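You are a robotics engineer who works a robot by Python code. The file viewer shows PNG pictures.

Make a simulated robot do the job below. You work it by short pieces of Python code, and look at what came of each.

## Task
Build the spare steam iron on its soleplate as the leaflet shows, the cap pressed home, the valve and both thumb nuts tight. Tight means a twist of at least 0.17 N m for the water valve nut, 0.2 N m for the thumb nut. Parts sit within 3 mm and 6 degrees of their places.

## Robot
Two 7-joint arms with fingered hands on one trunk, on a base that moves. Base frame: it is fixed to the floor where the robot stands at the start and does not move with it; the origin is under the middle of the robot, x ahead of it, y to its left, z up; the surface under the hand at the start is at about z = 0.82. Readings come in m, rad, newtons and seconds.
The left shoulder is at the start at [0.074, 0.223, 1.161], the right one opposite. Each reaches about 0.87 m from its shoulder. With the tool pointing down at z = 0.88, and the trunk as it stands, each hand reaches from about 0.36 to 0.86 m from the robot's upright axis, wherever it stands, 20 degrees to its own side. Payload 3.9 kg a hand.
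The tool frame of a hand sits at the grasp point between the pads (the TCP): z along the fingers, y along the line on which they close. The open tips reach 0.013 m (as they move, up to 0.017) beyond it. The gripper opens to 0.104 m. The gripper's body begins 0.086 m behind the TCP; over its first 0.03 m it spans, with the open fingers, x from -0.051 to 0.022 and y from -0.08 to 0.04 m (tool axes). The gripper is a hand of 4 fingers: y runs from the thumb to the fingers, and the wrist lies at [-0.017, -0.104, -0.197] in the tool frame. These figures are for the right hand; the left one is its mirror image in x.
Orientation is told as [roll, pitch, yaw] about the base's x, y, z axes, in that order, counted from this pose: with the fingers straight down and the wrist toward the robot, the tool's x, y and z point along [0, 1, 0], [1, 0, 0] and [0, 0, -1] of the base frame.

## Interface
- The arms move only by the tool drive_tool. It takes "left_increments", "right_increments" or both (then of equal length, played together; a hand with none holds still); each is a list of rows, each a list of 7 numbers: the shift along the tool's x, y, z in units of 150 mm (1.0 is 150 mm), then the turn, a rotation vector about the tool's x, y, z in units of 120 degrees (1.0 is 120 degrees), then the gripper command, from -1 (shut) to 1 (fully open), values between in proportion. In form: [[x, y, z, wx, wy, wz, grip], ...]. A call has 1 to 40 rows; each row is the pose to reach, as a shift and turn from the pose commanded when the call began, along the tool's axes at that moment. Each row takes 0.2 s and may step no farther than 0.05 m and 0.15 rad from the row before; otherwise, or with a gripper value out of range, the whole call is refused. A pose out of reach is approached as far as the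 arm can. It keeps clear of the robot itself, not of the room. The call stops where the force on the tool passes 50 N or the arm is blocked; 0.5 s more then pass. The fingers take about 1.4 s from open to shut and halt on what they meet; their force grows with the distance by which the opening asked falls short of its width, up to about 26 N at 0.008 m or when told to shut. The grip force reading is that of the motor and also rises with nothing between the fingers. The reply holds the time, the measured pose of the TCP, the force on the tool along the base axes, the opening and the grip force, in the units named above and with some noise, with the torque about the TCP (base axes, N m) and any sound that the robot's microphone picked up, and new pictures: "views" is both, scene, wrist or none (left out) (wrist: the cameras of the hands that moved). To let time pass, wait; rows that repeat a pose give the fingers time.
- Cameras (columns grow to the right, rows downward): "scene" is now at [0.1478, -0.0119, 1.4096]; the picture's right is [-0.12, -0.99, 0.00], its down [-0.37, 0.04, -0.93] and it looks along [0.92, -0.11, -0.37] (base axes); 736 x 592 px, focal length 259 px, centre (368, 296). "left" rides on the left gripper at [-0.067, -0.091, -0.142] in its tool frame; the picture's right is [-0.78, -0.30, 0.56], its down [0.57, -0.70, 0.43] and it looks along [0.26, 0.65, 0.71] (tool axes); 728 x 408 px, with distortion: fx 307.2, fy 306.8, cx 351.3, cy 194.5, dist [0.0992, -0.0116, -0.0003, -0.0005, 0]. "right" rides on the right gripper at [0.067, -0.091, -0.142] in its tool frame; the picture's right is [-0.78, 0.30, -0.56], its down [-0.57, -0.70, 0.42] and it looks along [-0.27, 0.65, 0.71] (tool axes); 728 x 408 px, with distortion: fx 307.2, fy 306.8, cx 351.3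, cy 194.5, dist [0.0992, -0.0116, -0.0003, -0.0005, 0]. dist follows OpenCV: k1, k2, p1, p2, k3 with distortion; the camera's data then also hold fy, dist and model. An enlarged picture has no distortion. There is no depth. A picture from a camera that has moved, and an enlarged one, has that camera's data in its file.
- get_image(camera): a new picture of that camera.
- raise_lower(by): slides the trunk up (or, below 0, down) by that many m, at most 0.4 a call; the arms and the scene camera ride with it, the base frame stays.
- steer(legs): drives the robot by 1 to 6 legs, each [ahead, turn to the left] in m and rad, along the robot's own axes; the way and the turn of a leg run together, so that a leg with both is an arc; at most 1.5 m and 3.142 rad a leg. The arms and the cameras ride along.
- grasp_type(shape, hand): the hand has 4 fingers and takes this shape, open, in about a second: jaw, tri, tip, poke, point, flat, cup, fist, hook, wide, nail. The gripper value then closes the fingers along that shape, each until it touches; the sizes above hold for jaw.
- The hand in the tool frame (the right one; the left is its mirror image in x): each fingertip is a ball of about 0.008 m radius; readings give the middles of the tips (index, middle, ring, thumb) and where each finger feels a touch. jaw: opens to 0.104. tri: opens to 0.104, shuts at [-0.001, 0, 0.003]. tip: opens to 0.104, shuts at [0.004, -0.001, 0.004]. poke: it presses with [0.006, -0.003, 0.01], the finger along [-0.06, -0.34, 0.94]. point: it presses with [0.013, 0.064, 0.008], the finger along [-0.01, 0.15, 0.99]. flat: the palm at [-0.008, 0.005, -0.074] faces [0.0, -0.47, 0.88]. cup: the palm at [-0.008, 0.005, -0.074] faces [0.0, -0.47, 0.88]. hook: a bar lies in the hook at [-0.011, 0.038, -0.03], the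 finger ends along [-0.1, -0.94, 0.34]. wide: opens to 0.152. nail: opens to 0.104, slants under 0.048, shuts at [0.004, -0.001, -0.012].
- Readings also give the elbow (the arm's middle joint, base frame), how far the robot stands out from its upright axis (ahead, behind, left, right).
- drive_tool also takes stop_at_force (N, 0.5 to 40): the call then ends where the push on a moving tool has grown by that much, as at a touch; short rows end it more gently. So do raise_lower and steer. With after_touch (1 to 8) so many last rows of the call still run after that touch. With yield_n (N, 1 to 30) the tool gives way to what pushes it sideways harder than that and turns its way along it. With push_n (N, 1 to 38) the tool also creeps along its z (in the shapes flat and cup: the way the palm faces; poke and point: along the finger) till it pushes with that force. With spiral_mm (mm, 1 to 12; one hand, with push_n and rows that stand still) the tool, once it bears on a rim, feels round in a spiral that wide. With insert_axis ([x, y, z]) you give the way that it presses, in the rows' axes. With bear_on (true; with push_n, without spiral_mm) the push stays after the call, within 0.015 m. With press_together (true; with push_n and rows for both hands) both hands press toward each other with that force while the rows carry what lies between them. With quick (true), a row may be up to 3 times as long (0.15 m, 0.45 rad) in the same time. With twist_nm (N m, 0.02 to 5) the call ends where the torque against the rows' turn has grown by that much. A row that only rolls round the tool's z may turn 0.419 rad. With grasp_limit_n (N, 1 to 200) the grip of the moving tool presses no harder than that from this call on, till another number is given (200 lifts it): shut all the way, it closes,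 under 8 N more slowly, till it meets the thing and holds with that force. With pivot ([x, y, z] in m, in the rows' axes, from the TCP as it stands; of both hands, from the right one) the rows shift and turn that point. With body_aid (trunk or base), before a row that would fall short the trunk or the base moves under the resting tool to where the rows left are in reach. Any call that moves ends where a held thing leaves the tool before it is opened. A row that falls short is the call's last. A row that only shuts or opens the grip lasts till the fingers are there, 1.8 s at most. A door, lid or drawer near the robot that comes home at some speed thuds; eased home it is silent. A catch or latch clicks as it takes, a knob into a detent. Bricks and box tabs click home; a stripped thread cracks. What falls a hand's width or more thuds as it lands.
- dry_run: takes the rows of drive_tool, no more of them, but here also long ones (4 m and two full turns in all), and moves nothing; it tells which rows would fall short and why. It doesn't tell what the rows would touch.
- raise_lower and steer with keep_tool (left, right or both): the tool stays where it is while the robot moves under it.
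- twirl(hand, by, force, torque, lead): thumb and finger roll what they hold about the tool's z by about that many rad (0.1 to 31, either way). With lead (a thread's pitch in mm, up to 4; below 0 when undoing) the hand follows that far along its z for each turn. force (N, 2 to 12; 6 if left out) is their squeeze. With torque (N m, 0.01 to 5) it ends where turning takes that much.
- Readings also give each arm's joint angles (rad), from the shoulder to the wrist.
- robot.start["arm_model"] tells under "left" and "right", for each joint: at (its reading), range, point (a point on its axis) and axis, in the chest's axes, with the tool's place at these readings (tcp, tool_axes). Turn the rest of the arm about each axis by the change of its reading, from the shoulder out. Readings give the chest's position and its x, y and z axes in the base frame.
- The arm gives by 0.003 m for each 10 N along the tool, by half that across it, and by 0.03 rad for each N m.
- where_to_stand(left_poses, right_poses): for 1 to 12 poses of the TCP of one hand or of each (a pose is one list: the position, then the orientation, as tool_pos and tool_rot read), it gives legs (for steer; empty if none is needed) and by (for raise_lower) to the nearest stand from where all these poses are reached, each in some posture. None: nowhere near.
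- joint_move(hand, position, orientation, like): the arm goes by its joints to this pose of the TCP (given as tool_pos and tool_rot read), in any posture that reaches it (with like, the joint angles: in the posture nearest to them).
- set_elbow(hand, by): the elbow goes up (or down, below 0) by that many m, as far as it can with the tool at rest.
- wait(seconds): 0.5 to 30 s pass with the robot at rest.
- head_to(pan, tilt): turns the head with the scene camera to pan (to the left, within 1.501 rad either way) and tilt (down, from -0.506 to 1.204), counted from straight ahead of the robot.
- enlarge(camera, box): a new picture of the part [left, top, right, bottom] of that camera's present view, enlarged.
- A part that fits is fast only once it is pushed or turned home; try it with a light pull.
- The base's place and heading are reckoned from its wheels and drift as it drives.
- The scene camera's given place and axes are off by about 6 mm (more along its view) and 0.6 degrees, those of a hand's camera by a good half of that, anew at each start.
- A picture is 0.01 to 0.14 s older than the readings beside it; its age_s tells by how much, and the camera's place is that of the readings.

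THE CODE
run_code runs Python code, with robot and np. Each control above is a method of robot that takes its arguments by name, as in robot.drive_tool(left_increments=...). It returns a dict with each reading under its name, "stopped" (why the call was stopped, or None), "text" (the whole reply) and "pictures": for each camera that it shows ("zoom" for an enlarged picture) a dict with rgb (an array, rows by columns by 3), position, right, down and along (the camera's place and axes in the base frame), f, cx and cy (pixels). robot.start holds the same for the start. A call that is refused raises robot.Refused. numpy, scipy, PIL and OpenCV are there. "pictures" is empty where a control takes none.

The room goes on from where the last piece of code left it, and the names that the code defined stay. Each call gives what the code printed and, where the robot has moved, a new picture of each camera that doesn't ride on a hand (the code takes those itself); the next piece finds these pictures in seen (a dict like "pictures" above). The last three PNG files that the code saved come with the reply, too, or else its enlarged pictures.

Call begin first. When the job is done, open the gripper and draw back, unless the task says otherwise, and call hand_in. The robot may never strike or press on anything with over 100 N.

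Request:
begin()

```text
The code runs in /workdir/runs/start0.
time: 0.0
left_tool_pos: [0.4488, 0.294, 1.0109]
left_tool_rot: [0.002, 0.001, -0.002]
left_ft_force: [-0.3, 0.3, 0.1]
left_torque: [-0.01, -0.03, 0.0]
left_grip_width: 0.1037
left_finger_force: 0.0
left_shape: jaw
left_fingertips: [[-0.0116, 0.0589, 0.0027], [0.0116, 0.0605, 0.0037], [0.0356, 0.0592, -0.0001], [0.0005, -0.06, 0.0015]]
left_joint angles: [0.192, 0.469, 0.136, 2.51, 0.503, -2.011, 0.365]
left_elbow: [0.1547, 0.3531, 0.9147]
right_tool_pos: [0.5202, -0.154, 1.0747]
right_tool_rot: [0.001, 0.002, 0.0]
right_ft_force: [-0.7, -0.6, -0.8]
right_torque: [0.0, -0.01, 0.03]
right_grip_width: 0.104
right_finger_force: 0.1
right_shape: jaw
right_fingertips: [[0.012, 0.059, 0.0028], [-0.0109, 0.0592, 0.0043], [-0.0355, 0.0592, -0.0001], [-0.0001, -0.0601, 0.0012]]
right_joint angles: [0.716, 0.684, -0.344, 2.293, 0.672, -2.009, 0.906]
right_elbow: [0.2852, -0.3718, 1.0157]
trunk travel left (down, up): [-0.613, 0.327]
robot x, y, heading: [0.0012, 0.0002, -0.0]
stands out: [0.598, 0.244, 0.425, 0.448]
chest position: [0.0011, -0.0006, 1.1606]
chest axes: [[1.0, 0.0, -0.0002], [0.0, 1.0, 0.0], [0.0002, 0.0, 1.0]]
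head pan, tilt: [-0.122, 0.377]
at 0 s; pictures: scene
```

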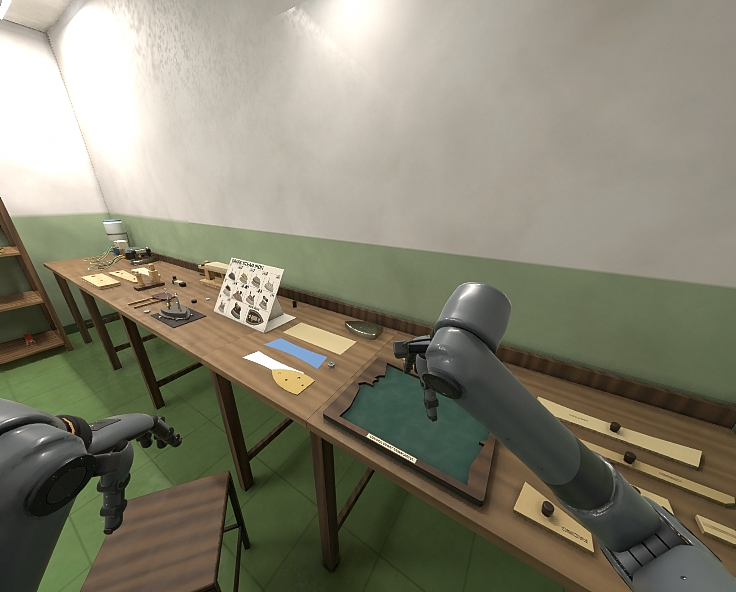

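```python
from PIL import Image
import json
print(robot.start.keys())
print(robot.start['arm_model'])
def save(p,name):
    Image.fromarray(np.asarray(p['rgb']).astype(np.uint8)).save(name)
r=robot.enlarge(camera='scene',box=[200,240,310,340]); save(r['pictures']['zoom'],'a.png')
r=robot.enlarge(camera='scene',box=[70,230,230,350]); save(r['pictures']['zoom'],'b.png')
r=robot.enlarge(camera='scene',box=[230,290,400,410]); save(r['pictures']['zoom'],'c.png')
print({k:v for k,v in r['pictures']['zoom'].items() if k!='rgb'}, r['pictures']['zoom']['rgb'].shape)
```

```text
dict_keys(['stopped', 'text', 'time', 'left_tool_pos', 'left_tool_rot', 'left_ft_force', 'left_torque', 'left_grip_width', 'left_finger_force', 'left_shape', 'left_fingertips', 'left_joint angles', 'left_elbow', 'right_tool_pos', 'right_tool_rot', 'right_ft_force', 'right_torque', 'right_grip_width', 'right_finger_force', 'right_shape', 'right_fingertips', 'right_joint angles', 'right_elbow', 'trunk travel left (down, up)', 'robot x, y, heading', 'stands out', 'chest position', 'chest axes', 'head pan, tilt', 'pictures', 'arm_model'])
{'left': {'at': [0.19164, 0.47002, 0.13561, 2.50996, 0.50265, -2.0101, 0.36512], 'range': [[-1.15192, 2.96706], [-0.40143, 2.56563], [-2.56563, 2.56563], [0.03491, 2.51327], [-2.86234, 2.86234], [-2.00713, 2.00713], [-3.00197, 3.00197]], 'point': [[0.0698, 0.1535, 0.0001], [0.0737, 0.2229, 0.0004], [0.09, 0.2617, -0.0754], [0.1569, 0.3543, -0.2452], [0.2293, 0.3285, -0.1623], [0.3442, 0.3111, 0.0475], [0.3773, 0.3111, 0.0035]], 'axis': [[0.0, -0.9553, -0.2955], [0.9817, -0.0563, 0.1821], [-0.1879, -0.4477, 0.8742], [0.1647, -0.8919, -0.4213], [-0.4201, 0.323, -0.8481], [-0.2857, -0.9341, -0.2143], [-0.601, 0.0004, 0.7993]], 'slides': [False, False, False, False, False, False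, False], 'tcp': [0.4485, 0.2942, -0.1492], 'tool_axes': [[0.0004, 1.0, -0.0003], [1.0, -0.0004, -0.0011], [-0.0011, -0.0003, -1.0]]}, 'right': {'at': [0.71628, 0.6833, -0.34383, 2.29406, 0.67178, -2.00887, 0.90652], 'range': [[-1.15192, 2.96706], [-0.40143, 2.56563], [-2.56563, 2.56563], [0.03491, 2.51327], [-2.86234, 2.86234], [-2.00713, 2.00713], [-3.00197, 3.00197]], 'point': [[0.0698, -0.1536, 0.0001], [0.0833, -0.2216, 0.0049], [0.1361, -0.2705, -0.0435], [0.283, -0.3712, -0.1442], [0.3331, -0.2971, -0.0751], [0.4162, -0.1698, 0.1104], [0.4493, -0.1698, 0.0665]], 'axis': [[0.0, -0.9553, 0.2955], [-0.7541, -0.194, -0.6274], [0.609, -0.564, -0.5577], [0.023, -0.6903, 0.7232], [0.1913, 0.713, 0.6745], [0.6286, -0.6168, 0.4737], [0.6014, -0.0006, -0.7989]], 'slides': [False, False, False, False, False, False, False], 'tcp': [0.5205, -0.1531, -0.0862], 'tool_axes': [[0.0007, 1.0, -0.0002], [1.0, -0.0007, -0.0005], [-0.0005, -0.0002, -1.0]]}}
{'position': array([ 0.1478, -0.0119,  1.4096]), 'right': array([-0.1214, -0.9926,  0.    ]), 'down': array([-0.3653,  0.0446, -0.9298]), 'along': array([ 0.9229, -0.1129, -0.368 ]), 'f': 1122.1, 'cx': 597.5, 'cy': 62.2, 'age_s': 0.044} (592, 736, 3)
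at 0 s; pictures: a.png, b.png, c.png
```

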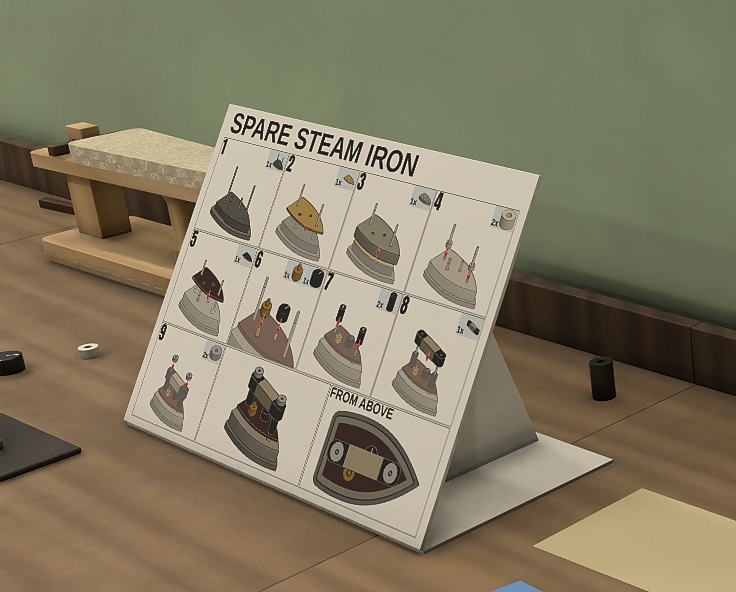

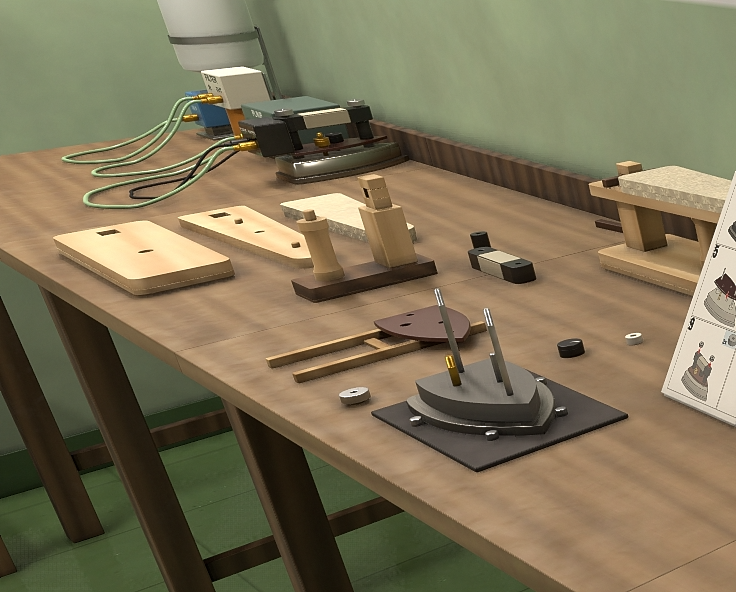

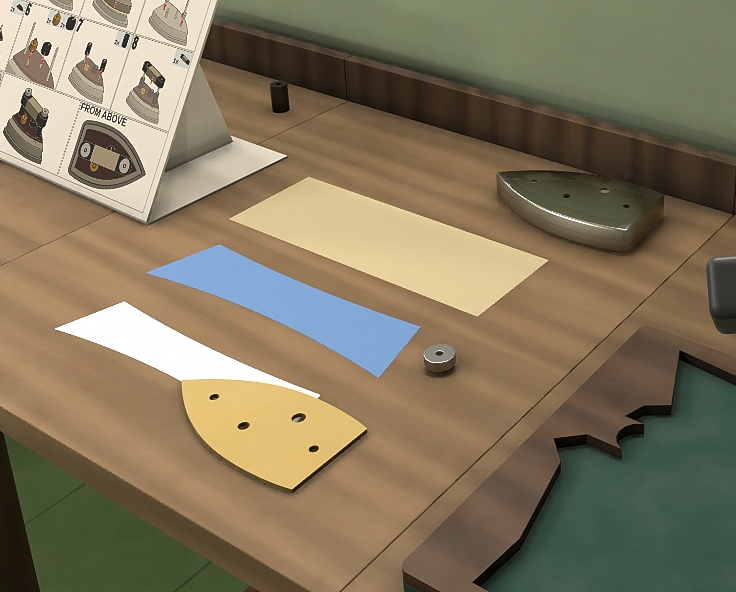

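```python
def ray(p,u,v):
    d=np.array(p['along'])+np.array(p['right'])*(u-p['cx'])/p['f']+np.array(p['down'])*(v-p['cy'])/p.get('fy',p['f'])
    return np.array(p['position']),d/np.linalg.norm(d)
def onz(p,u,v,z=0.82):
    o,d=ray(p,u,v); return o+d*(z-o[2])/d[2]
p=robot.start['pictures']['scene']
for n,(u,v) in dict(edge0=(44,264),edge1=(305,422),edge2=(590,591),sole=(176,316),leafL=(213,311),leafR=(264,333),gasket=(293,381),shell=(364,330),nut=(331,365),back=(440,340),back2=(736,430)).items():
    print(n,onz(p,u,v).round(3))
for n,(u,v) in dict(stool=(229,472),st2=(215,590)).items(): print(n,onz(p,u,v,0.45).round(3))
r=robot.head_to(pan=0.8,tilt=0.7); save(r['pictures']['scene'],'a.png'); pa=r['pictures']['scene']
r=robot.head_to(pan=1.5,tilt=0.7); save(r['pictures']['scene'],'b.png'); pb=r['pictures']['scene']
r=robot.head_to(pan=-1.2,tilt=0.7); save(r['pictures']['scene'],'c.png'); pc=r['pictures']['scene']
r=robot.head_to(pan=0.3,tilt=1.0)
```

```text
edge0 [2.755 2.601 0.82 ]
edge1 [0.705 0.096 0.82 ]
edge2 [ 0.314 -0.389  0.82 ]
sole [1.468 0.827 0.82 ]
leafL [1.51  0.664 0.82 ]
leafR [1.23  0.332 0.82 ]
gasket [0.882 0.154 0.82 ]
shell [ 1.203 -0.122  0.82 ]
nut [0.955 0.027 0.82 ]
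back [ 1.075 -0.439  0.82 ]
back2 [ 0.538 -1.053  0.82 ]
stool [0.858 0.42  0.45 ]
st2 [0.539 0.341 0.45 ]
at 8 s; pictures: scene, a.png, b.png, c.png
```

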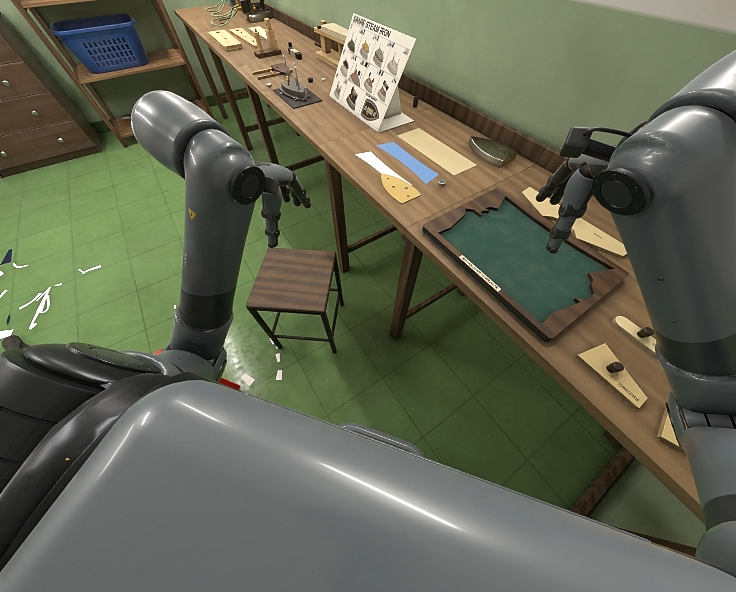

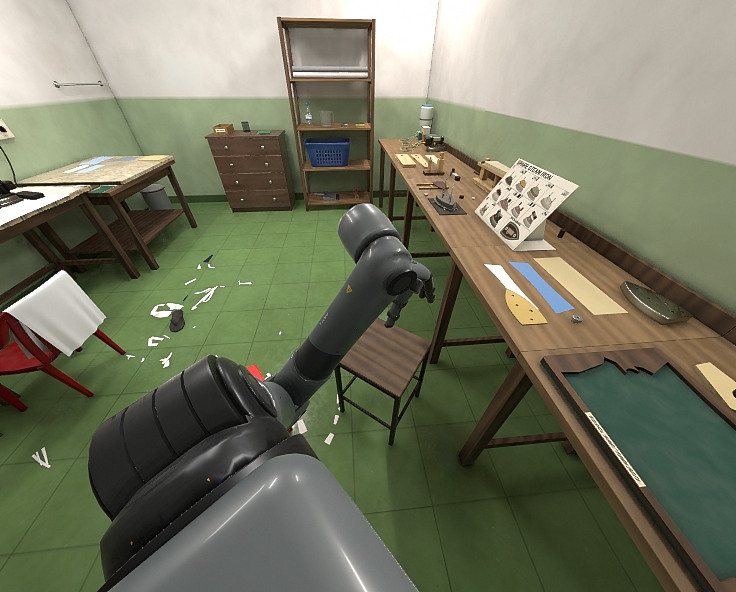

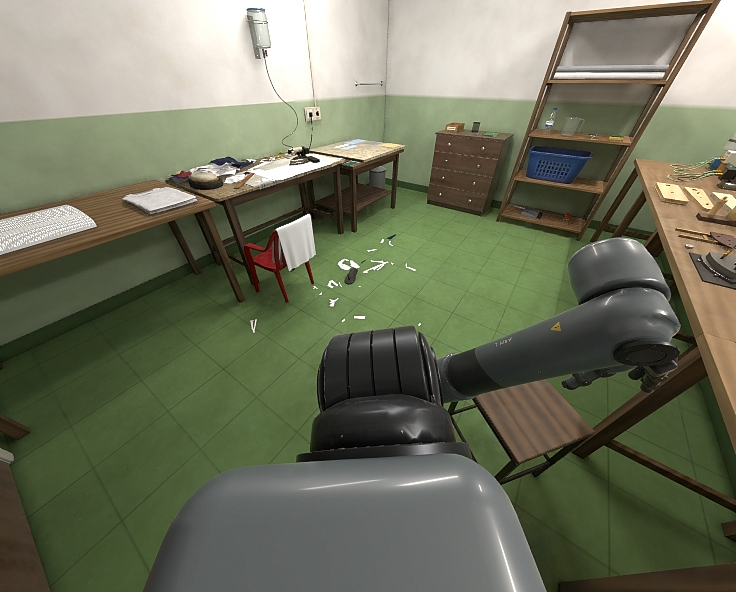

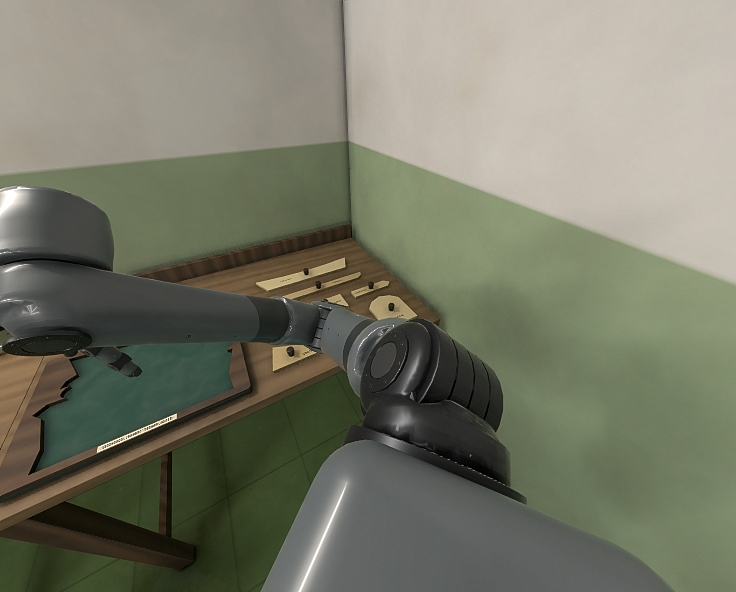

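```python
e=np.array([0.632,0.775,0]); nn=np.array([0.775,-0.632,0])
def sd(P): return np.array([P@e,P@nn-0.486,P[2]]).round(3)
ps=seen['scene']
for n,(u,v) in dict(f1=(335,352),f2=(281,349),f3=(343,305),tl1=(396,338),tl2=(345,272)).items(): print(n,onz(ps,u,v,0).round(3),sd(onz(ps,u,v,0)))
for z in (0.42,0.45,0.5):
  for n,(u,v) in dict(a=(247,306),b=(325,310),c=(336,251),d=(269,248)).items(): print(z,n,onz(ps,u,v,z).round(3),sd(onz(ps,u,v,z)))
for n,(u,v) in dict(f1=(391,444),f2=(341,412),f3=(416,396)).items(): print(n,onz(pa,u,v,0).round(3),sd(onz(pa,u,v,0)))
for n,(u,v) in dict(chair=(288,302),ch2=(314,285),sh=(583,234),dr=(483,215),tb=(242,300)).items(): print(n,onz(pb,u,v,0).round(3),sd(onz(pb,u,v,0)))
r=robot.enlarge(camera='scene',box=[130,200,400,420]); save(r['pictures']['zoom'],'a.png')
r=robot.enlarge(camera='scene',box=[370,90,620,290]); save(r['pictures']['zoom'],'b.png')
r=robot.enlarge(camera='scene',box=[500,150,736,480]); save(r['pictures']['zoom'],'c.png')
```

```text
f1 [0.55  0.343 0.   ] [ 0.614 -0.277  0.   ]
f2 [0.479 0.633 0.   ] [ 0.793 -0.515  0.   ]
f3 [0.843 0.404 0.   ] [ 0.846 -0.088  0.   ]
tl1 [0.728 0.045 0.   ] [0.495 0.05  0.   ]
tl2 [1.085 0.479 0.   ] [1.057 0.052 0.   ]
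0.42 a [0.495 0.667 0.42 ] [ 0.83  -0.524  0.42 ]
0.42 b [0.574 0.349 0.42 ] [ 0.633 -0.261  0.42 ]
0.42 c [0.893 0.422 0.42 ] [ 0.892 -0.061  0.42 ]
0.42 d [0.815 0.741 0.42 ] [ 1.089 -0.322  0.42 ]
0.45 a [0.483 0.647 0.45 ] [ 0.807 -0.52   0.45 ]
0.45 b [0.559 0.338 0.45 ] [ 0.616 -0.266  0.45 ]
0.45 c [0.868 0.41  0.45 ] [ 0.866 -0.072  0.45 ]
0.45 d [0.793 0.718 0.45 ] [ 1.057 -0.325  0.45 ]
0.5 a [0.463 0.612 0.5  ] [ 0.767 -0.514  0.5  ]
0.5 b [0.535 0.321 0.5  ] [ 0.587 -0.274  0.5  ]
0.5 c [0.827 0.388 0.5  ] [ 0.823 -0.091  0.5  ]
0.5 d [0.755 0.679 0.5  ] [ 1.004 -0.33   0.5  ]
f1 [0.546 0.347 0.   ] [ 0.614 -0.282  0.   ]
f2 [ 0.473  0.642 -0.   ] [ 0.796 -0.525 -0.   ]
f3 [0.835 0.416 0.   ] [ 0.85  -0.102  0.   ]
chair [-0.472  1.692  0.   ] [ 1.013 -1.921  0.   ]
ch2 [-0.283  1.902  0.   ] [ 1.295 -1.907  0.   ]
sh [2.725 2.645 0.   ] [ 3.772 -0.046  0.   ]
dr [1.797 3.253 0.   ] [ 3.657 -1.149  0.   ]
tb [-0.847  1.744  0.   ] [ 0.816 -2.245  0.   ]
at 8 s; pictures: a.png, b.png, c.png
```

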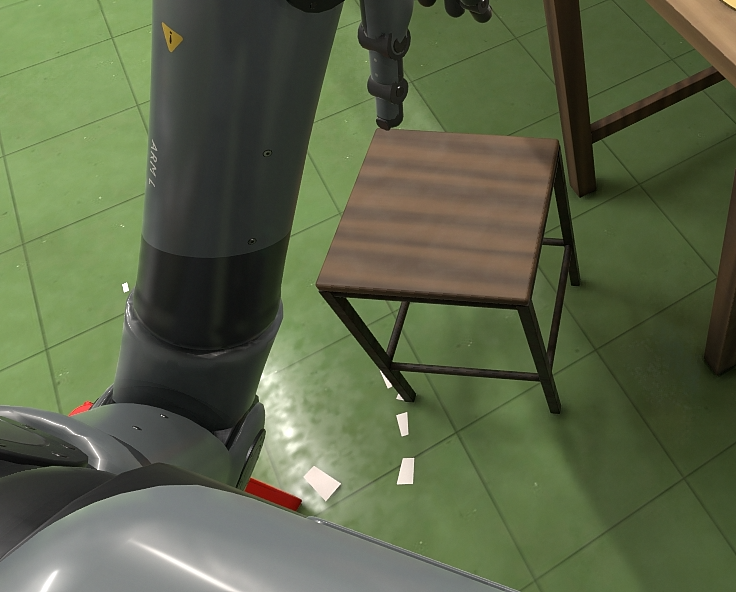

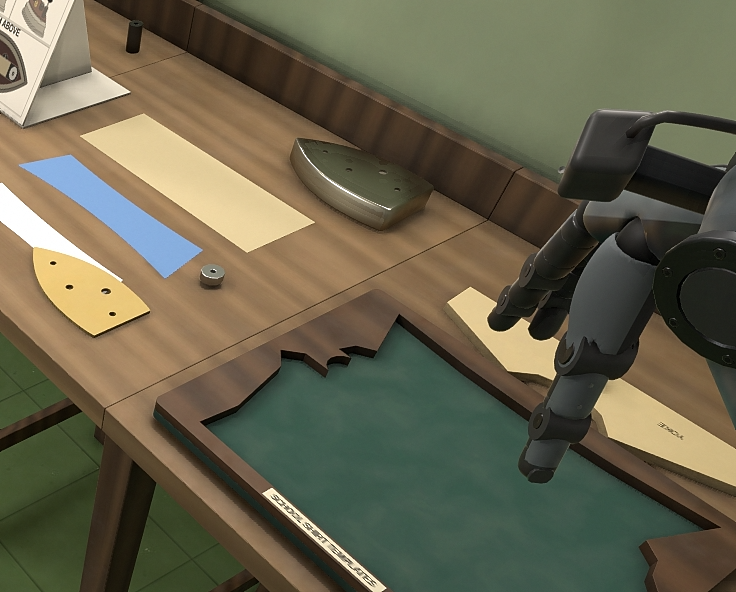

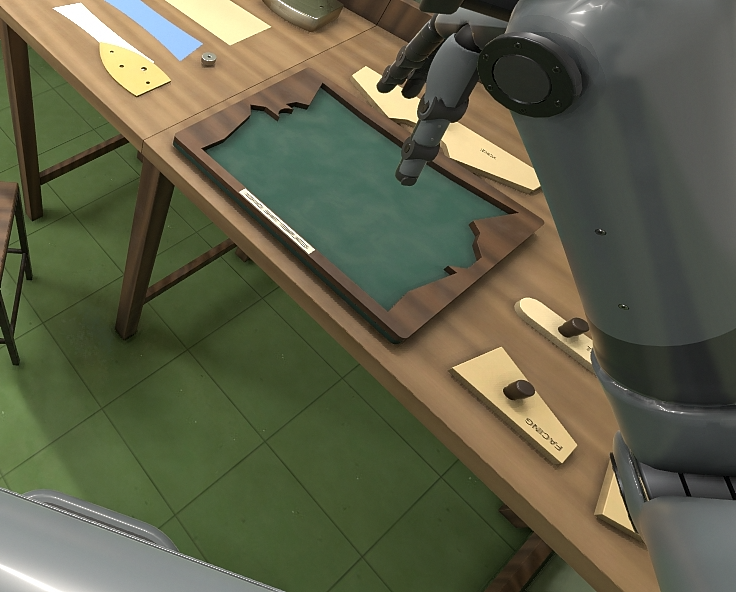

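```python
import time
for n,(u,v) in dict(end=(438,321),corner=(352,238)).items(): print(n,onz(pc,u,v).round(3),sd(onz(pc,u,v)))
for n,(u,v) in dict(red=(235,385),red2=(160,352)).items(): print(n,onz(ps,u,v,0).round(3),sd(onz(ps,u,v,0)))
r=robot.get_image(camera='left'); save(r['pictures']['left'],'a.png'); print({k:v for k,v in r['pictures']['left'].items() if k!='rgb'})
r=robot.get_image(camera='right'); save(r['pictures']['right'],'b.png')
r=robot.head_to(pan=0.8,tilt=0.4)
r=robot.enlarge(camera='scene',box=[470,230,590,340]); save(r['pictures']['zoom'],'c.png')
```

```text
end [ 0.085 -0.669  0.82 ] [-0.465  0.003  0.82 ]
corner [ 0.54  -1.056  0.82 ] [-0.478  0.6    0.82 ]
red [0.236 0.766 0.   ] [ 0.743 -0.787  0.   ]
red2 [0.268 1.255 0.   ] [ 1.142 -1.071  0.   ]
{'position': array([0.3586, 0.2281, 1.1521]), 'right': array([-0.2979, -0.7764, -0.5555]), 'down': array([-0.7012,  0.5728, -0.4246]), 'along': array([ 0.6478,  0.263 , -0.715 ]), 'f': 307.2, 'cx': 351.3, 'cy': 194.5, 'fy': 306.8, 'dist': array([ 0.0992, -0.0116, -0.0003, -0.0005,  0.    ]), 'model': 'radial', 'age_s': 0.049}
at 9 s; pictures: scene, a.png, b.png, c.png
```

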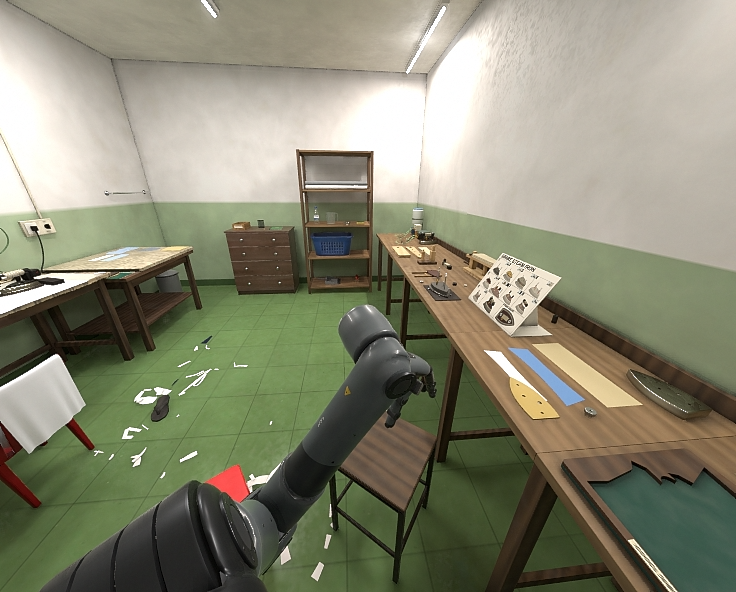

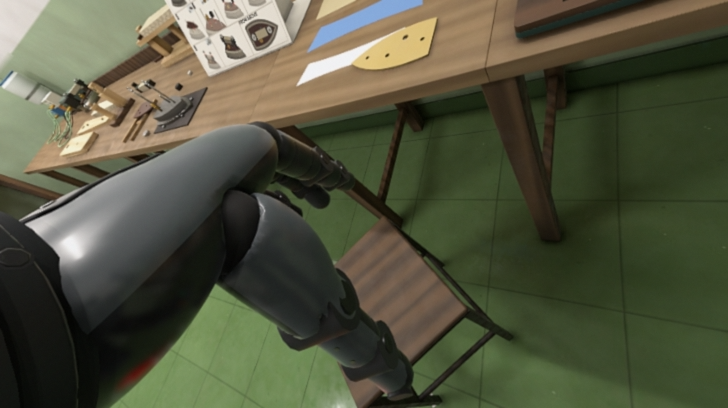

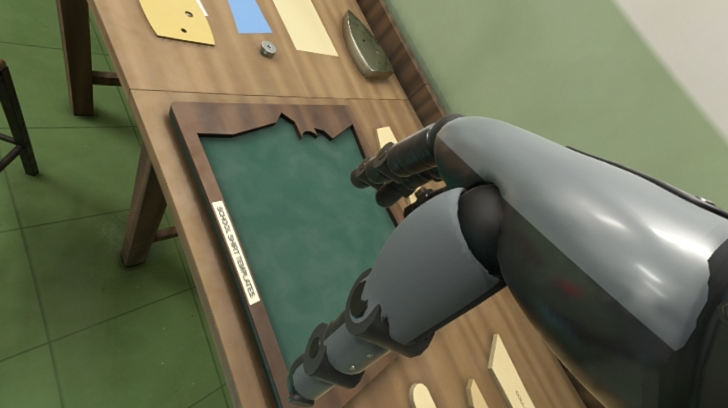

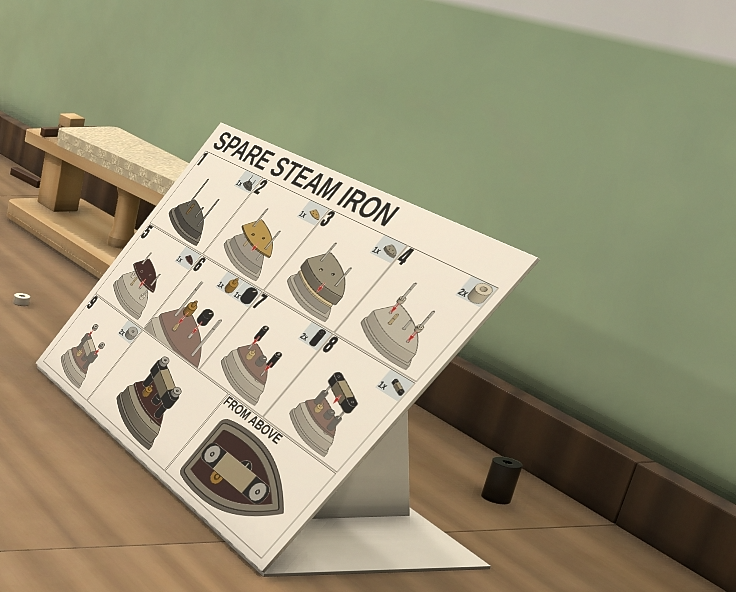

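```python
r=robot.steer(legs=[[0,1.45]])
print(r['text'])
r=robot.head_to(pan=-0.1,tilt=0.9)
```

```text
time: 13.4
left_tool_pos: [-0.2278, 0.4868, 1.0116]
left_tool_rot: [-0.001, 0.001, 1.427]
left_ft_force: [-0.8, 0.2, 0.3]
left_torque: [-0.01, 0.0, -0.01]
left_grip_width: 0.1037
left_finger_force: 0.0
left_shape: jaw
left_fingertips: [[-0.0116, 0.0589, 0.0027], [0.0116, 0.0605, 0.0037], [0.0356, 0.0592, -0.0001], [0.0005, -0.06, 0.0015]]
left_joint angles: [0.194, 0.471, 0.136, 2.508, 0.504, -2.011, 0.365]
left_elbow: [-0.3283, 0.2065, 0.9156]
right_tool_pos: [0.2255, 0.494, 1.0733]
right_tool_rot: [-0.001, 0.002, 1.427]
right_ft_force: [-0.7, 0.2, 0.3]
right_torque: [-0.01, -0.01, -0.03]
right_grip_width: 0.104
right_finger_force: 0.1
right_shape: jaw
right_fingertips: [[0.012, 0.059, 0.0028], [-0.0109, 0.0592, 0.0043], [-0.0343, 0.06, 0.0005], [-0.0001, -0.0601, 0.0012]]
right_joint angles: [0.717, 0.684, -0.342, 2.293, 0.672, -2.009, 0.906]
right_elbow: [0.409, 0.2298, 1.017]
trunk travel left (down, up): [-0.613, 0.327]
robot x, y, heading: [-0.0009, -0.0023, 1.43]
stands out: [0.598, 0.236, 0.425, 0.448]
chest position: [0.0011, -0.0004, 1.1606]
chest axes: [[0.1418, 0.9899, -0.0002], [-0.9899, 0.1418, 0.0001], [0.0001, 0.0001, 1.0]]
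head pan, tilt: [0.798, 0.4]
at 15 s; pictures: scene
```

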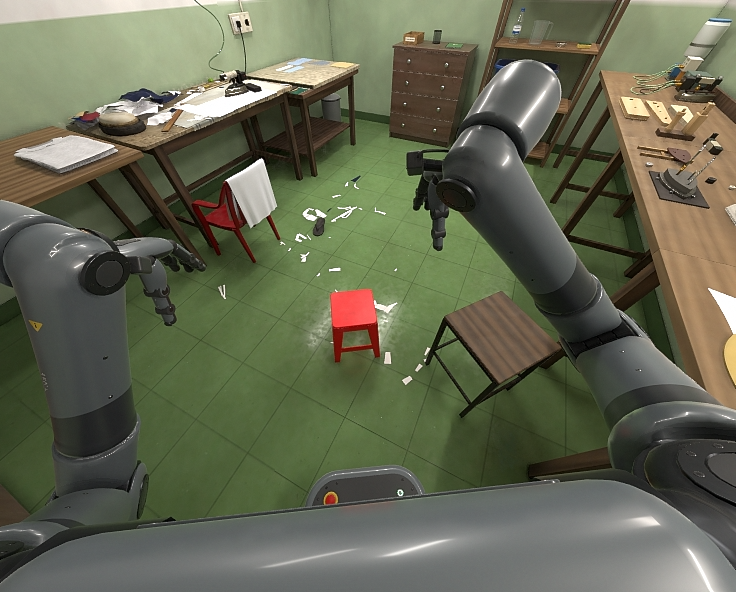

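```python
ps=seen['scene']
for n,(u,v) in dict(rs1=(338,361),rs2=(378,357),ch1=(253,262),ch2=(280,239),ch3=(216,253),tleg=(201,265),slip=(318,227),left=(30,520)).items(): print(n,onz(ps,u,v,0).round(3),sd(onz(ps,u,v,0)))
for z in (0.25,0.3,0.35):
  for n,(u,v) in dict(a=(333,329),b=(377,323),c=(372,289),d=(331,293)).items(): print(z,n,onz(ps,u,v,z).round(3),sd(onz(ps,u,v,z)))
for n,(u,v) in dict(tb1=(0,196),tb2=(142,154),tb3=(292,85)).items(): print(n,onz(ps,u,v,0.8).round(3),sd(onz(ps,u,v,0.8)))
r=robot.enlarge(camera='scene',box=[150,130,450,400]); save(r['pictures']['zoom'],'a.png')
r=robot.head_to(pan=1.2,tilt=0.8); save(r['pictures']['scene'],'b.png'); pb=r['pictures']['scene']
r=robot.head_to(pan=0,tilt=1.2)
```

```text
rs1 [0.011 0.767 0.   ] [ 0.602 -0.962  0.   ]
rs2 [0.235 0.737 0.   ] [ 0.719 -0.769  0.   ]
ch1 [-0.473  1.701  0.   ] [ 1.019 -1.927  0.   ]
ch2 [-0.267  1.925  0.   ] [ 1.323 -1.91   0.   ]
ch3 [-0.753  1.872  0.   ] [ 0.975 -2.253  0.   ]
tleg [-0.847  1.76   0.   ] [ 0.829 -2.255  0.   ]
slip [0.052 2.009 0.   ] [ 1.59  -1.715  0.   ]
left [-1.293  0.395  0.   ] [-0.511 -1.738  0.   ]
0.25 a [0.019 0.823 0.25 ] [ 0.65  -0.992  0.25 ]
0.25 b [0.241 0.805 0.25 ] [ 0.776 -0.808  0.25 ]
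0.25 c [0.272 1.028 0.25 ] [ 0.969 -0.925  0.25 ]
0.25 d [0.045 1.055 0.25 ] [ 0.846 -1.118  0.25 ]
0.3 a [0.019 0.792 0.3  ] [ 0.626 -0.972  0.3  ]
0.3 b [0.231 0.774 0.3  ] [ 0.746 -0.796  0.3  ]
0.3 c [0.261 0.988 0.3  ] [ 0.93  -0.908  0.3  ]
0.3 d [0.044 1.013 0.3  ] [ 0.813 -1.092  0.3  ]
0.35 a [0.019 0.76  0.35 ] [ 0.602 -0.952  0.35 ]
0.35 b [0.221 0.744 0.35 ] [ 0.716 -0.784  0.35 ]
0.35 c [0.25  0.947 0.35 ] [ 0.892 -0.891  0.35 ]
0.35 d [0.043 0.971 0.35 ] [ 0.78  -1.067  0.35 ]
tb1 [-1.172  1.409  0.8  ] [ 0.351 -2.285  0.8  ]
tb2 [-0.73   1.691  0.8  ] [ 0.849 -2.121  0.8  ]
tb3 [0.062 2.759 0.8  ] [ 2.177 -2.182  0.8  ]
at 19 s; pictures: scene, a.png, b.png
```

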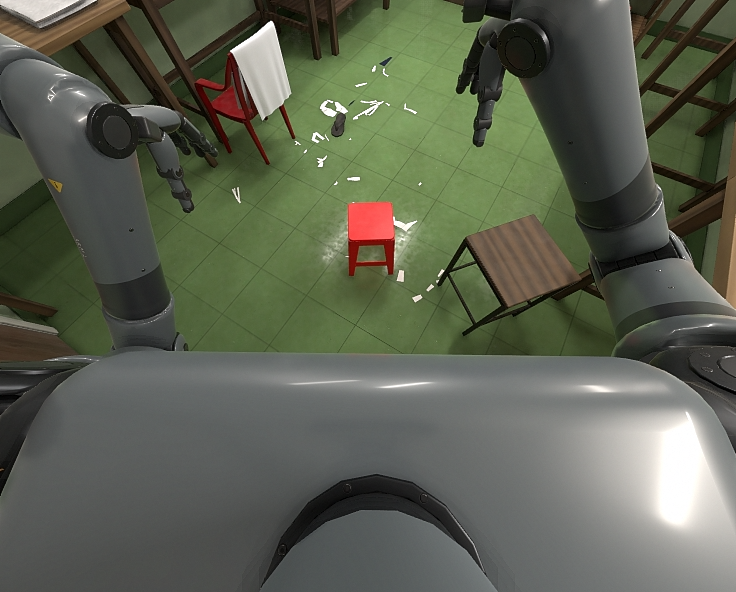

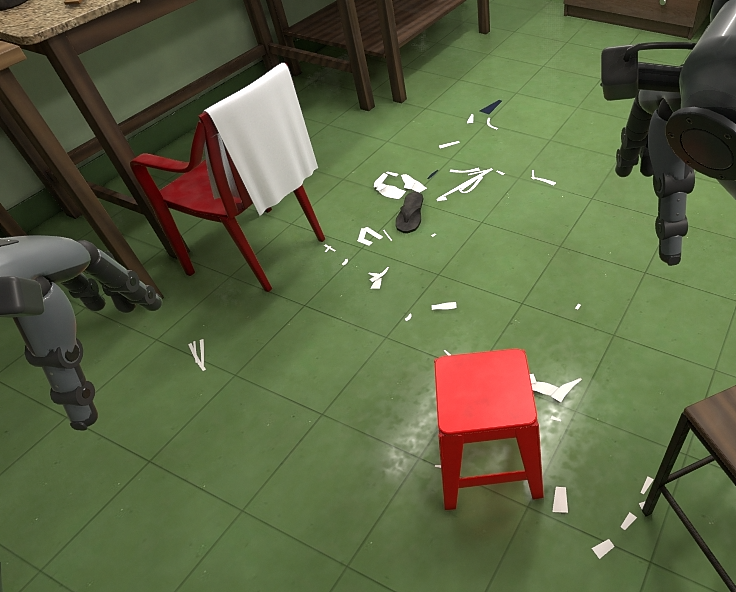

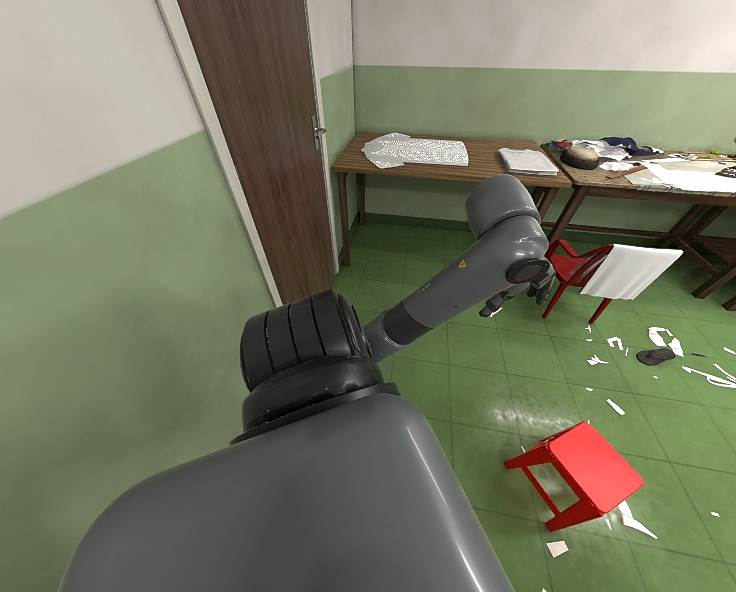

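```python
import cv2
from scipy.spatial.transform import Rotation as Rot
R0=np.array([[0,1,0],[1,0,0],[0,0,-1.]]).T
def rpy2R(rpy): return Rot.from_euler('xyz',rpy).as_matrix()@R0
def R2rpy(R): return Rot.from_matrix(R@R0.T).as_euler('xyz')
S=dict(r)
GR={'left':1.0,'right':1.0}
def upd(r):
    global S
    if 'left_tool_pos' in r: S=dict(r)
    return r
def pose(h): return np.array(S[h+'_tool_pos']),rpy2R(S[h+'_tool_rot'])
def base(): return np.array(S['robot x, y, heading'])
def Rz(a): return Rot.from_rotvec([0,0,a]).as_matrix()
def b2w(P):
    b=base(); return Rz(b[2])@np.array(P,float)+np.array([b[0],b[1],0])
def w2b(P):
    b=base(); return Rz(-b[2])@(np.array(P,float)-np.array([b[0],b[1],0]))
def brief(h):
    print(h,'t',S['time'],'pos',np.round(S[h+'_tool_pos'],4),'rot',np.round(S[h+'_tool_rot'],3),'F',S[h+'_ft_force'],'T',S[h+'_torque'],'w',S[h+'_grip_width'],'gf',S[h+'_finger_force'],'stop',S.get('stopped'))
    for l in S['text'].split('\n'):
        k=l.split(':')[0]
        if not (k in KNOWN): print('   >',l)
KNOWN=set(robot.start.keys())
def mkrows(h,P=None,R=None,g=None,step=0.03,astep=0.1,hold=0):
    p0,Rc=pose(h)
    P=p0 if P is None else np.array(P,float); R=Rc if R is None else R
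    d=Rc.T@(P-p0); w=Rot.from_matrix(Rc.T@R).as_rotvec()
    n=max(1,int(np.ceil(max(np.linalg.norm(d)/step,np.linalg.norm(w)/astep))))
    g=GR[h] if g is None else g
    rows=[list(d*i/n/0.15)+list(w*i/n/np.radians(120))+[g] for i in range(1,n+1)]
    return rows+[rows[-1]]*hold
def goto(h,P=None,R=None,g=None,step=0.03,astep=0.1,hold=0,quiet=False,**kw):
    rows=mkrows(h,P,R,g,step,astep,hold)
    if g is not None: GR[h]=g
    if len(rows)>40:
        r=upd(robot.drive_tool(**{h+'_increments':rows[:30]},**kw))
        if r['stopped']: brief(h); return r
        return goto(h,P,R,g,step,astep,hold,quiet,**kw)
    r=upd(robot.drive_tool(**{h+'_increments':rows},**kw))
    if not quiet or r['stopped']: brief(h)
    return r
def dry(h,P=None,R=None):
    rows=mkrows(h,P,R,step=0.04,astep=0.14)
    r=robot.dry_run(**{h+'_increments':rows}); print(r['text']); return r
def ray(p,u,v):
    if p.get('dist') is not None:
        K=np.array([[p['f'],0,p['cx']],[0,p.get('fy',p['f']),p['cy']],[0,0,1.]])
        x,y=cv2.undistortPoints(np.array([[[u,v]]],float),K,np.array(p['dist'],float))[0,0]
    else: x,y=(u-p['cx'])/p['f'],(v-p['cy'])/p.get('fy',p['f'])
    d=np.array(p['along'])+np.array(p['right'])*x+np.array(p['down'])*y
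    return np.array(p['position']),d/np.linalg.norm(d)
def proj(p,P):
    d=np.atleast_2d(np.array(P,float))-np.array(p['position'])
    M=np.linalg.inv(np.array([p['right'],p['down'],p['along']]).T)
    c=d@M.T; x=c[:,0]/c[:,2]; y=c[:,1]/c[:,2]
    if p.get('dist') is not None:
        k1,k2,p1,p2,k3=p['dist']; r2=x*x+y*y; f=1+k1*r2+k2*r2**2+k3*r2**3
        x,y=x*f+2*p1*x*y+p2*(r2+2*x*x),y*f+p1*(r2+2*y*y)+2*p2*x*y
    return np.squeeze(np.c_[p['cx']+p['f']*x,p['cy']+p.get('fy',p['f'])*y])
def tri(obs):
    A=np.zeros((3,3));b=np.zeros(3);rs=[]
    for p,u,v in obs:
        o,d=ray(p,u,v); M=np.eye(3)-np.outer(d,d); A+=M;b+=M@o;rs.append((o,M))
    X=np.linalg.solve(A,b); return X,[round(float(np.linalg.norm(M@(X-o))),4) for o,M in rs]
upd(robot.wait(seconds=0.5))
hd=base()[2]
Rt=rpy2R([0,0.7,hd])
print(Rt[:,2])
dry('right',b2w([0.5,-0.25,1.05]),Rt)
```

```text
[-0.0904041  -0.63784287 -0.76484219]
every row is in reach
right fingertips at the last pose, as now bent (base frame): [[0.311, 0.502, 1.011], [0.334, 0.499, 1.009], [0.358, 0.498, 1.012], [0.31, 0.412, 1.089]]
at 19 s; pictures: scene
```

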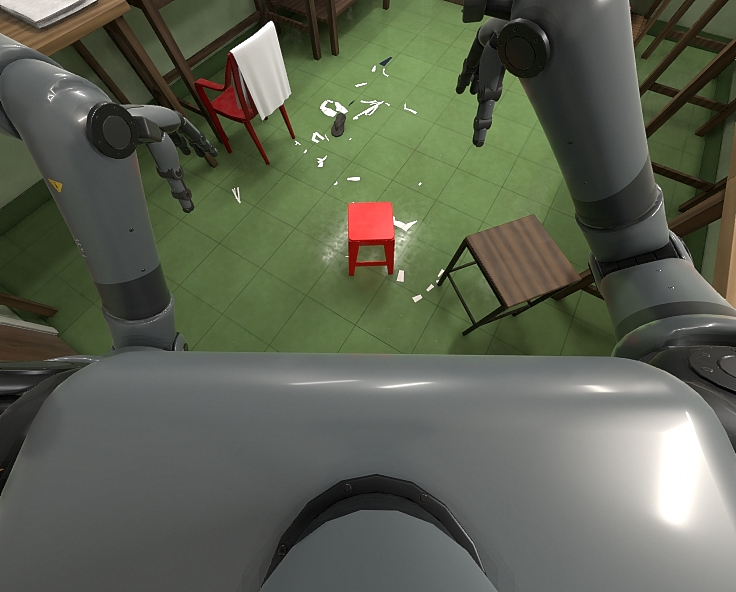

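```python
r=goto('right',b2w([0.5,-0.25,1.05]),Rt,views='wrist')
pw=r['pictures']['right']; save(pw,'a.png')
```

```text
right t 21.0 pos [0.3187 0.4566 1.0511] rot [-0.002  0.695  1.431] F [0.0, 0.3, 0.3] T [0.03, -0.03, 0.01] w 0.1039 gf 0.1 stop None
   > right joints allow a turn about the tool's z of: [1.92, -1.745]
at 21 s; pictures: scene, a.png
```

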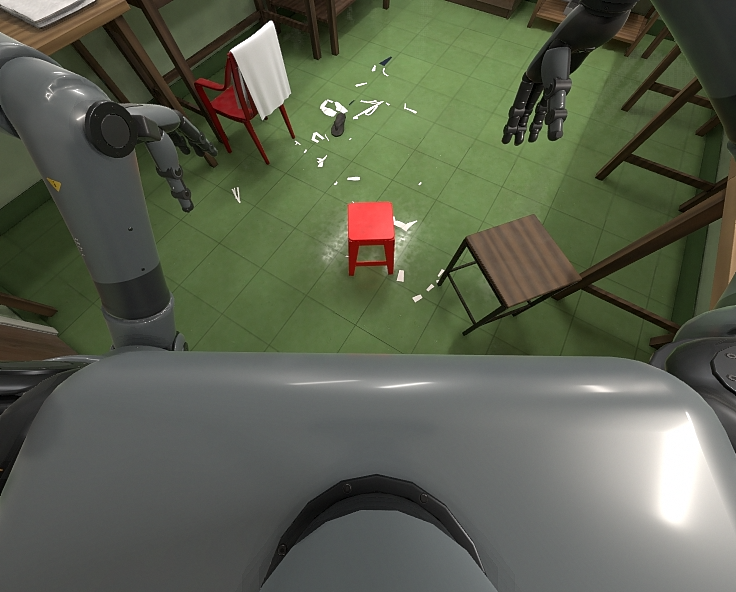

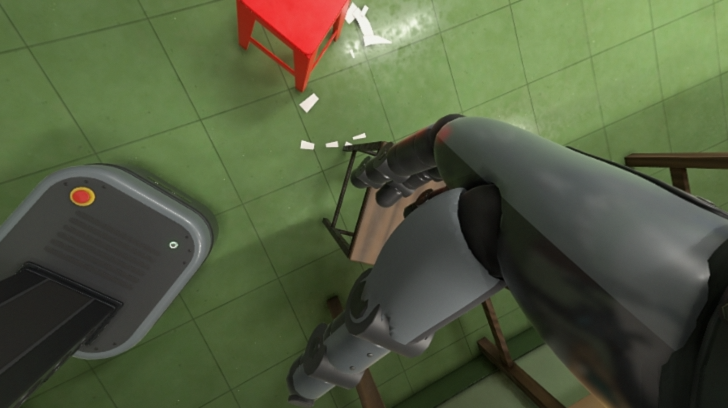

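```python
for z in (0.05,0.15,0.25,0.3):
    print(z,[w2b(onz(pw,u,v,z)).round(2)[:2].tolist() for u,v in [(55,175),(100,164),(165,185),(215,220),(210,255),(130,345),(90,358),(0,235)]])
ps0=ps
print(tri([(pw,82,196),(ps0,331,499)]), w2b(tri([(pw,82,196),(ps0,331,499)])[0]), w2b(tri([(pw,173,244),(ps0,400,492)])[0]))
```

```text
0.05 [[0.09, 0.27], [0.18, 0.2], [0.23, 0.03], [0.21, -0.16], [0.1, -0.22], [-0.28, -0.19], [-0.36, -0.12], [-0.13, 0.27]]
0.15 [[0.12, 0.23], [0.21, 0.17], [0.25, 0.01], [0.24, -0.16], [0.13, -0.22], [-0.21, -0.19], [-0.29, -0.13], [-0.08, 0.24]]
0.25 [[0.16, 0.19], [0.24, 0.14], [0.28, -0.01], [0.26, -0.16], [0.17, -0.21], [-0.14, -0.19], [-0.21, -0.13], [-0.02, 0.2]]
0.3 [[0.18, 0.17], [0.25, 0.12], [0.29, -0.02], [0.28, -0.17], [0.19, -0.21], [-0.11, -0.19], [-0.17, -0.14], [0.01, 0.18]]
(array([-0.09323078,  0.16519217,  0.2680025 ]), [0.0024, 0.0024]) [0.15287784 0.11492157 0.2680025 ] [ 0.14807723 -0.11759572  0.25550287]
at 21 s; pictures: none, as the robot has not moved
```

```python
goto('right',b2w([0.45,-0.28,1.05]),rpy2R([0,0,hd]))
upd(robot.raise_lower(by=0.2))
print(S['text'])
r=upd(robot.head_to(pan=-1.1,tilt=0.6))
```

```text
right t 23.0 pos [0.3381 0.4076 1.0501] rot [1.000e-03 3.600e-02 1.432e+00] F [0.0, 0.1, -0.2] T [-0.02, 0.0, 0.01] w 0.1039 gf 0.1 stop None
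   > right hand out of reach, approached as far as the arm can: row 7 (row 7: joint 4 at its end (1 is at the shoulder); short by 0.003 m and 0.035 rad)
   > right joints allow a turn about the tool's z of: [2.094, -3.84]
time: 26.0
left_tool_pos: [-0.2273, 0.4861, 1.2113]
left_tool_rot: [-0.001, 0.001, 1.427]
left_ft_force: [0.7, -0.3, 0.1]
left_torque: [0.02, 0.03, -0.02]
left_grip_width: 0.1037
left_finger_force: 0.0
left_shape: jaw
left_fingertips: [[-0.0116, 0.0589, 0.0027], [0.0116, 0.0605, 0.0037], [0.0356, 0.0592, -0.0001], [0.0005, -0.06, 0.0015]]
left_joint angles: [0.195, 0.471, 0.136, 2.508, 0.504, -2.012, 0.367]
left_elbow: [-0.3259, 0.2076, 1.1163]
right_tool_pos: [0.3369, 0.4084, 1.2494]
right_tool_rot: [0.001, 0.04, 1.43]
right_ft_force: [-1.1, -0.3, 0.2]
right_torque: [0.0, -0.01, -0.01]
right_grip_width: 0.1039
right_finger_force: 0.0
right_shape: jaw
right_fingertips: [[0.012, 0.059, 0.0028], [-0.0109, 0.0592, 0.0043], [-0.0343, 0.06, 0.0005], [-0.0001, -0.0601, 0.0012]]
right_joint angles: [-0.223, 1.676, 0.44, 2.51, 1.325, -1.251, 0.983]
right_elbow: [0.5164, 0.007, 1.3969]
trunk travel left (down, up): [-0.813, 0.127]
robot x, y, heading: [-0.001, -0.0023, 1.43]
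stands out: [0.531, 0.236, 0.425, 0.582]
chest position: [0.0006, 0.0012, 1.36]
chest axes: [[0.1426, 0.9898, -0.0004], [-0.9898, 0.1426, 0.0], [0.0001, 0.0004, 1.0]]
head pan, tilt: [0.0, 1.201]
at 28 s; pictures: scene
```

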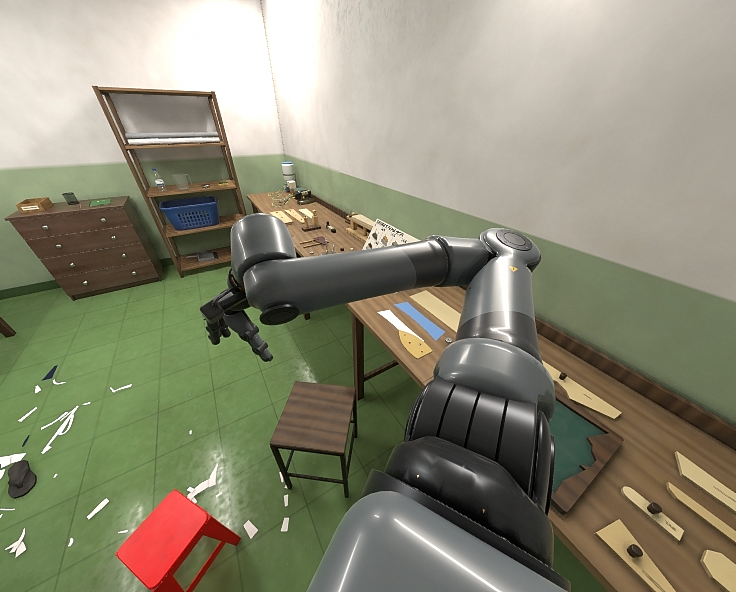

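```python
AM=robot.start['arm_model']
def fk(h,q):
    m=AM[h]; R=np.eye(3); t=np.zeros(3); pts=[]
    for i in range(7):
        p=np.array(m['point'][i]); a=np.array(m['axis'][i]); a=a/np.linalg.norm(a)
        pts.append(R@p+t)
        Ri=Rot.from_rotvec(a*(q[i]-m['at'][i])).as_matrix()
        t=R@(p-Ri@p)+t; R=R@Ri
    return R@np.array(m['tcp'])+t, R@np.array(m['tool_axes']).T, np.array(pts)
def chest(): return np.array(S['chest position']),np.array(S['chest axes']).T
def fkw(h,q):
    c,C=chest(); p,R,pts=fk(h,q); return C@p+c,C@R,pts@C.T+c
for h in ('left','right'):
    p,R,pts=fkw(h,S[h+'_joint angles']); print(p.round(4),R2rpy(R).round(3),S[h+'_tool_pos'])
q=[0.2,0.47,0.136,2.45,0.5,-1.95,0.365]
p,R,pts=fkw('right',q); print(w2b(p),R2rpy(R))
r=upd(robot.joint_move(hand='right',position=list(p),orientation=list(R2rpy(R)),like=q)); brief('right'); print(S['right_joint angles'])
r=upd(robot.head_to(pan=-1.1,tilt=0.6))
```

```text
[-0.2263  0.4871  1.2113] [-0.002  0.002  1.427] [-0.2273, 0.4858, 1.2118]
[0.3375 0.4084 1.2504] [0.003 0.038 1.43 ] [0.3377, 0.4087, 1.2501]
[ 0.4699893  -0.30014842  1.20484358] [ 0.02598571 -0.01038572  1.41467425]
right t 29.6 pos [0.3619 0.4194 1.2045] rot [ 0.024 -0.014  1.415] F [0.8, -0.4, -0.5] T [0.02, 0.02, 0.02] w 0.1039 gf 0.0 stop None
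[0.03, 0.998, 0.134, 2.485, 0.855, -1.611, 0.703]
at 31 s; pictures: scene
```

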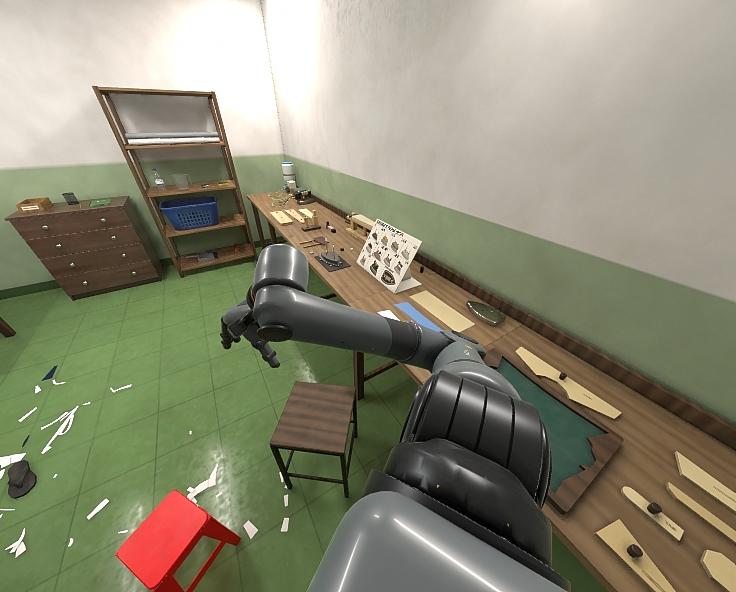

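```python
upd(robot.set_elbow(hand='right',by=-0.12)); brief('right'); print(S['right_joint angles'],S['stands out'])
r=robot.enlarge(camera='scene',box=[260,185,380,285]); save(r['pictures']['zoom'],'a.png')
r=robot.enlarge(camera='scene',box=[370,230,540,370]); save(r['pictures']['zoom'],'b.png')
r=robot.enlarge(camera='scene',box=[480,330,736,592]); save(r['pictures']['zoom'],'c.png')
```

```text
right t 32.1 pos [0.363  0.42   1.2034] rot [ 0.025 -0.009  1.416] F [-0.3, 0.5, 1.1] T [0.03, 0.0, -0.03] w 0.1039 gf 0.0 stop None
   > right hand out of reach, approached as far as the arm can: row 1
[0.218, 0.424, 0.143, 2.442, 0.461, -1.972, 0.325] [0.545, 0.236, 0.425, 0.41]
at 32 s; pictures: scene, a.png, b.png, c.png
```

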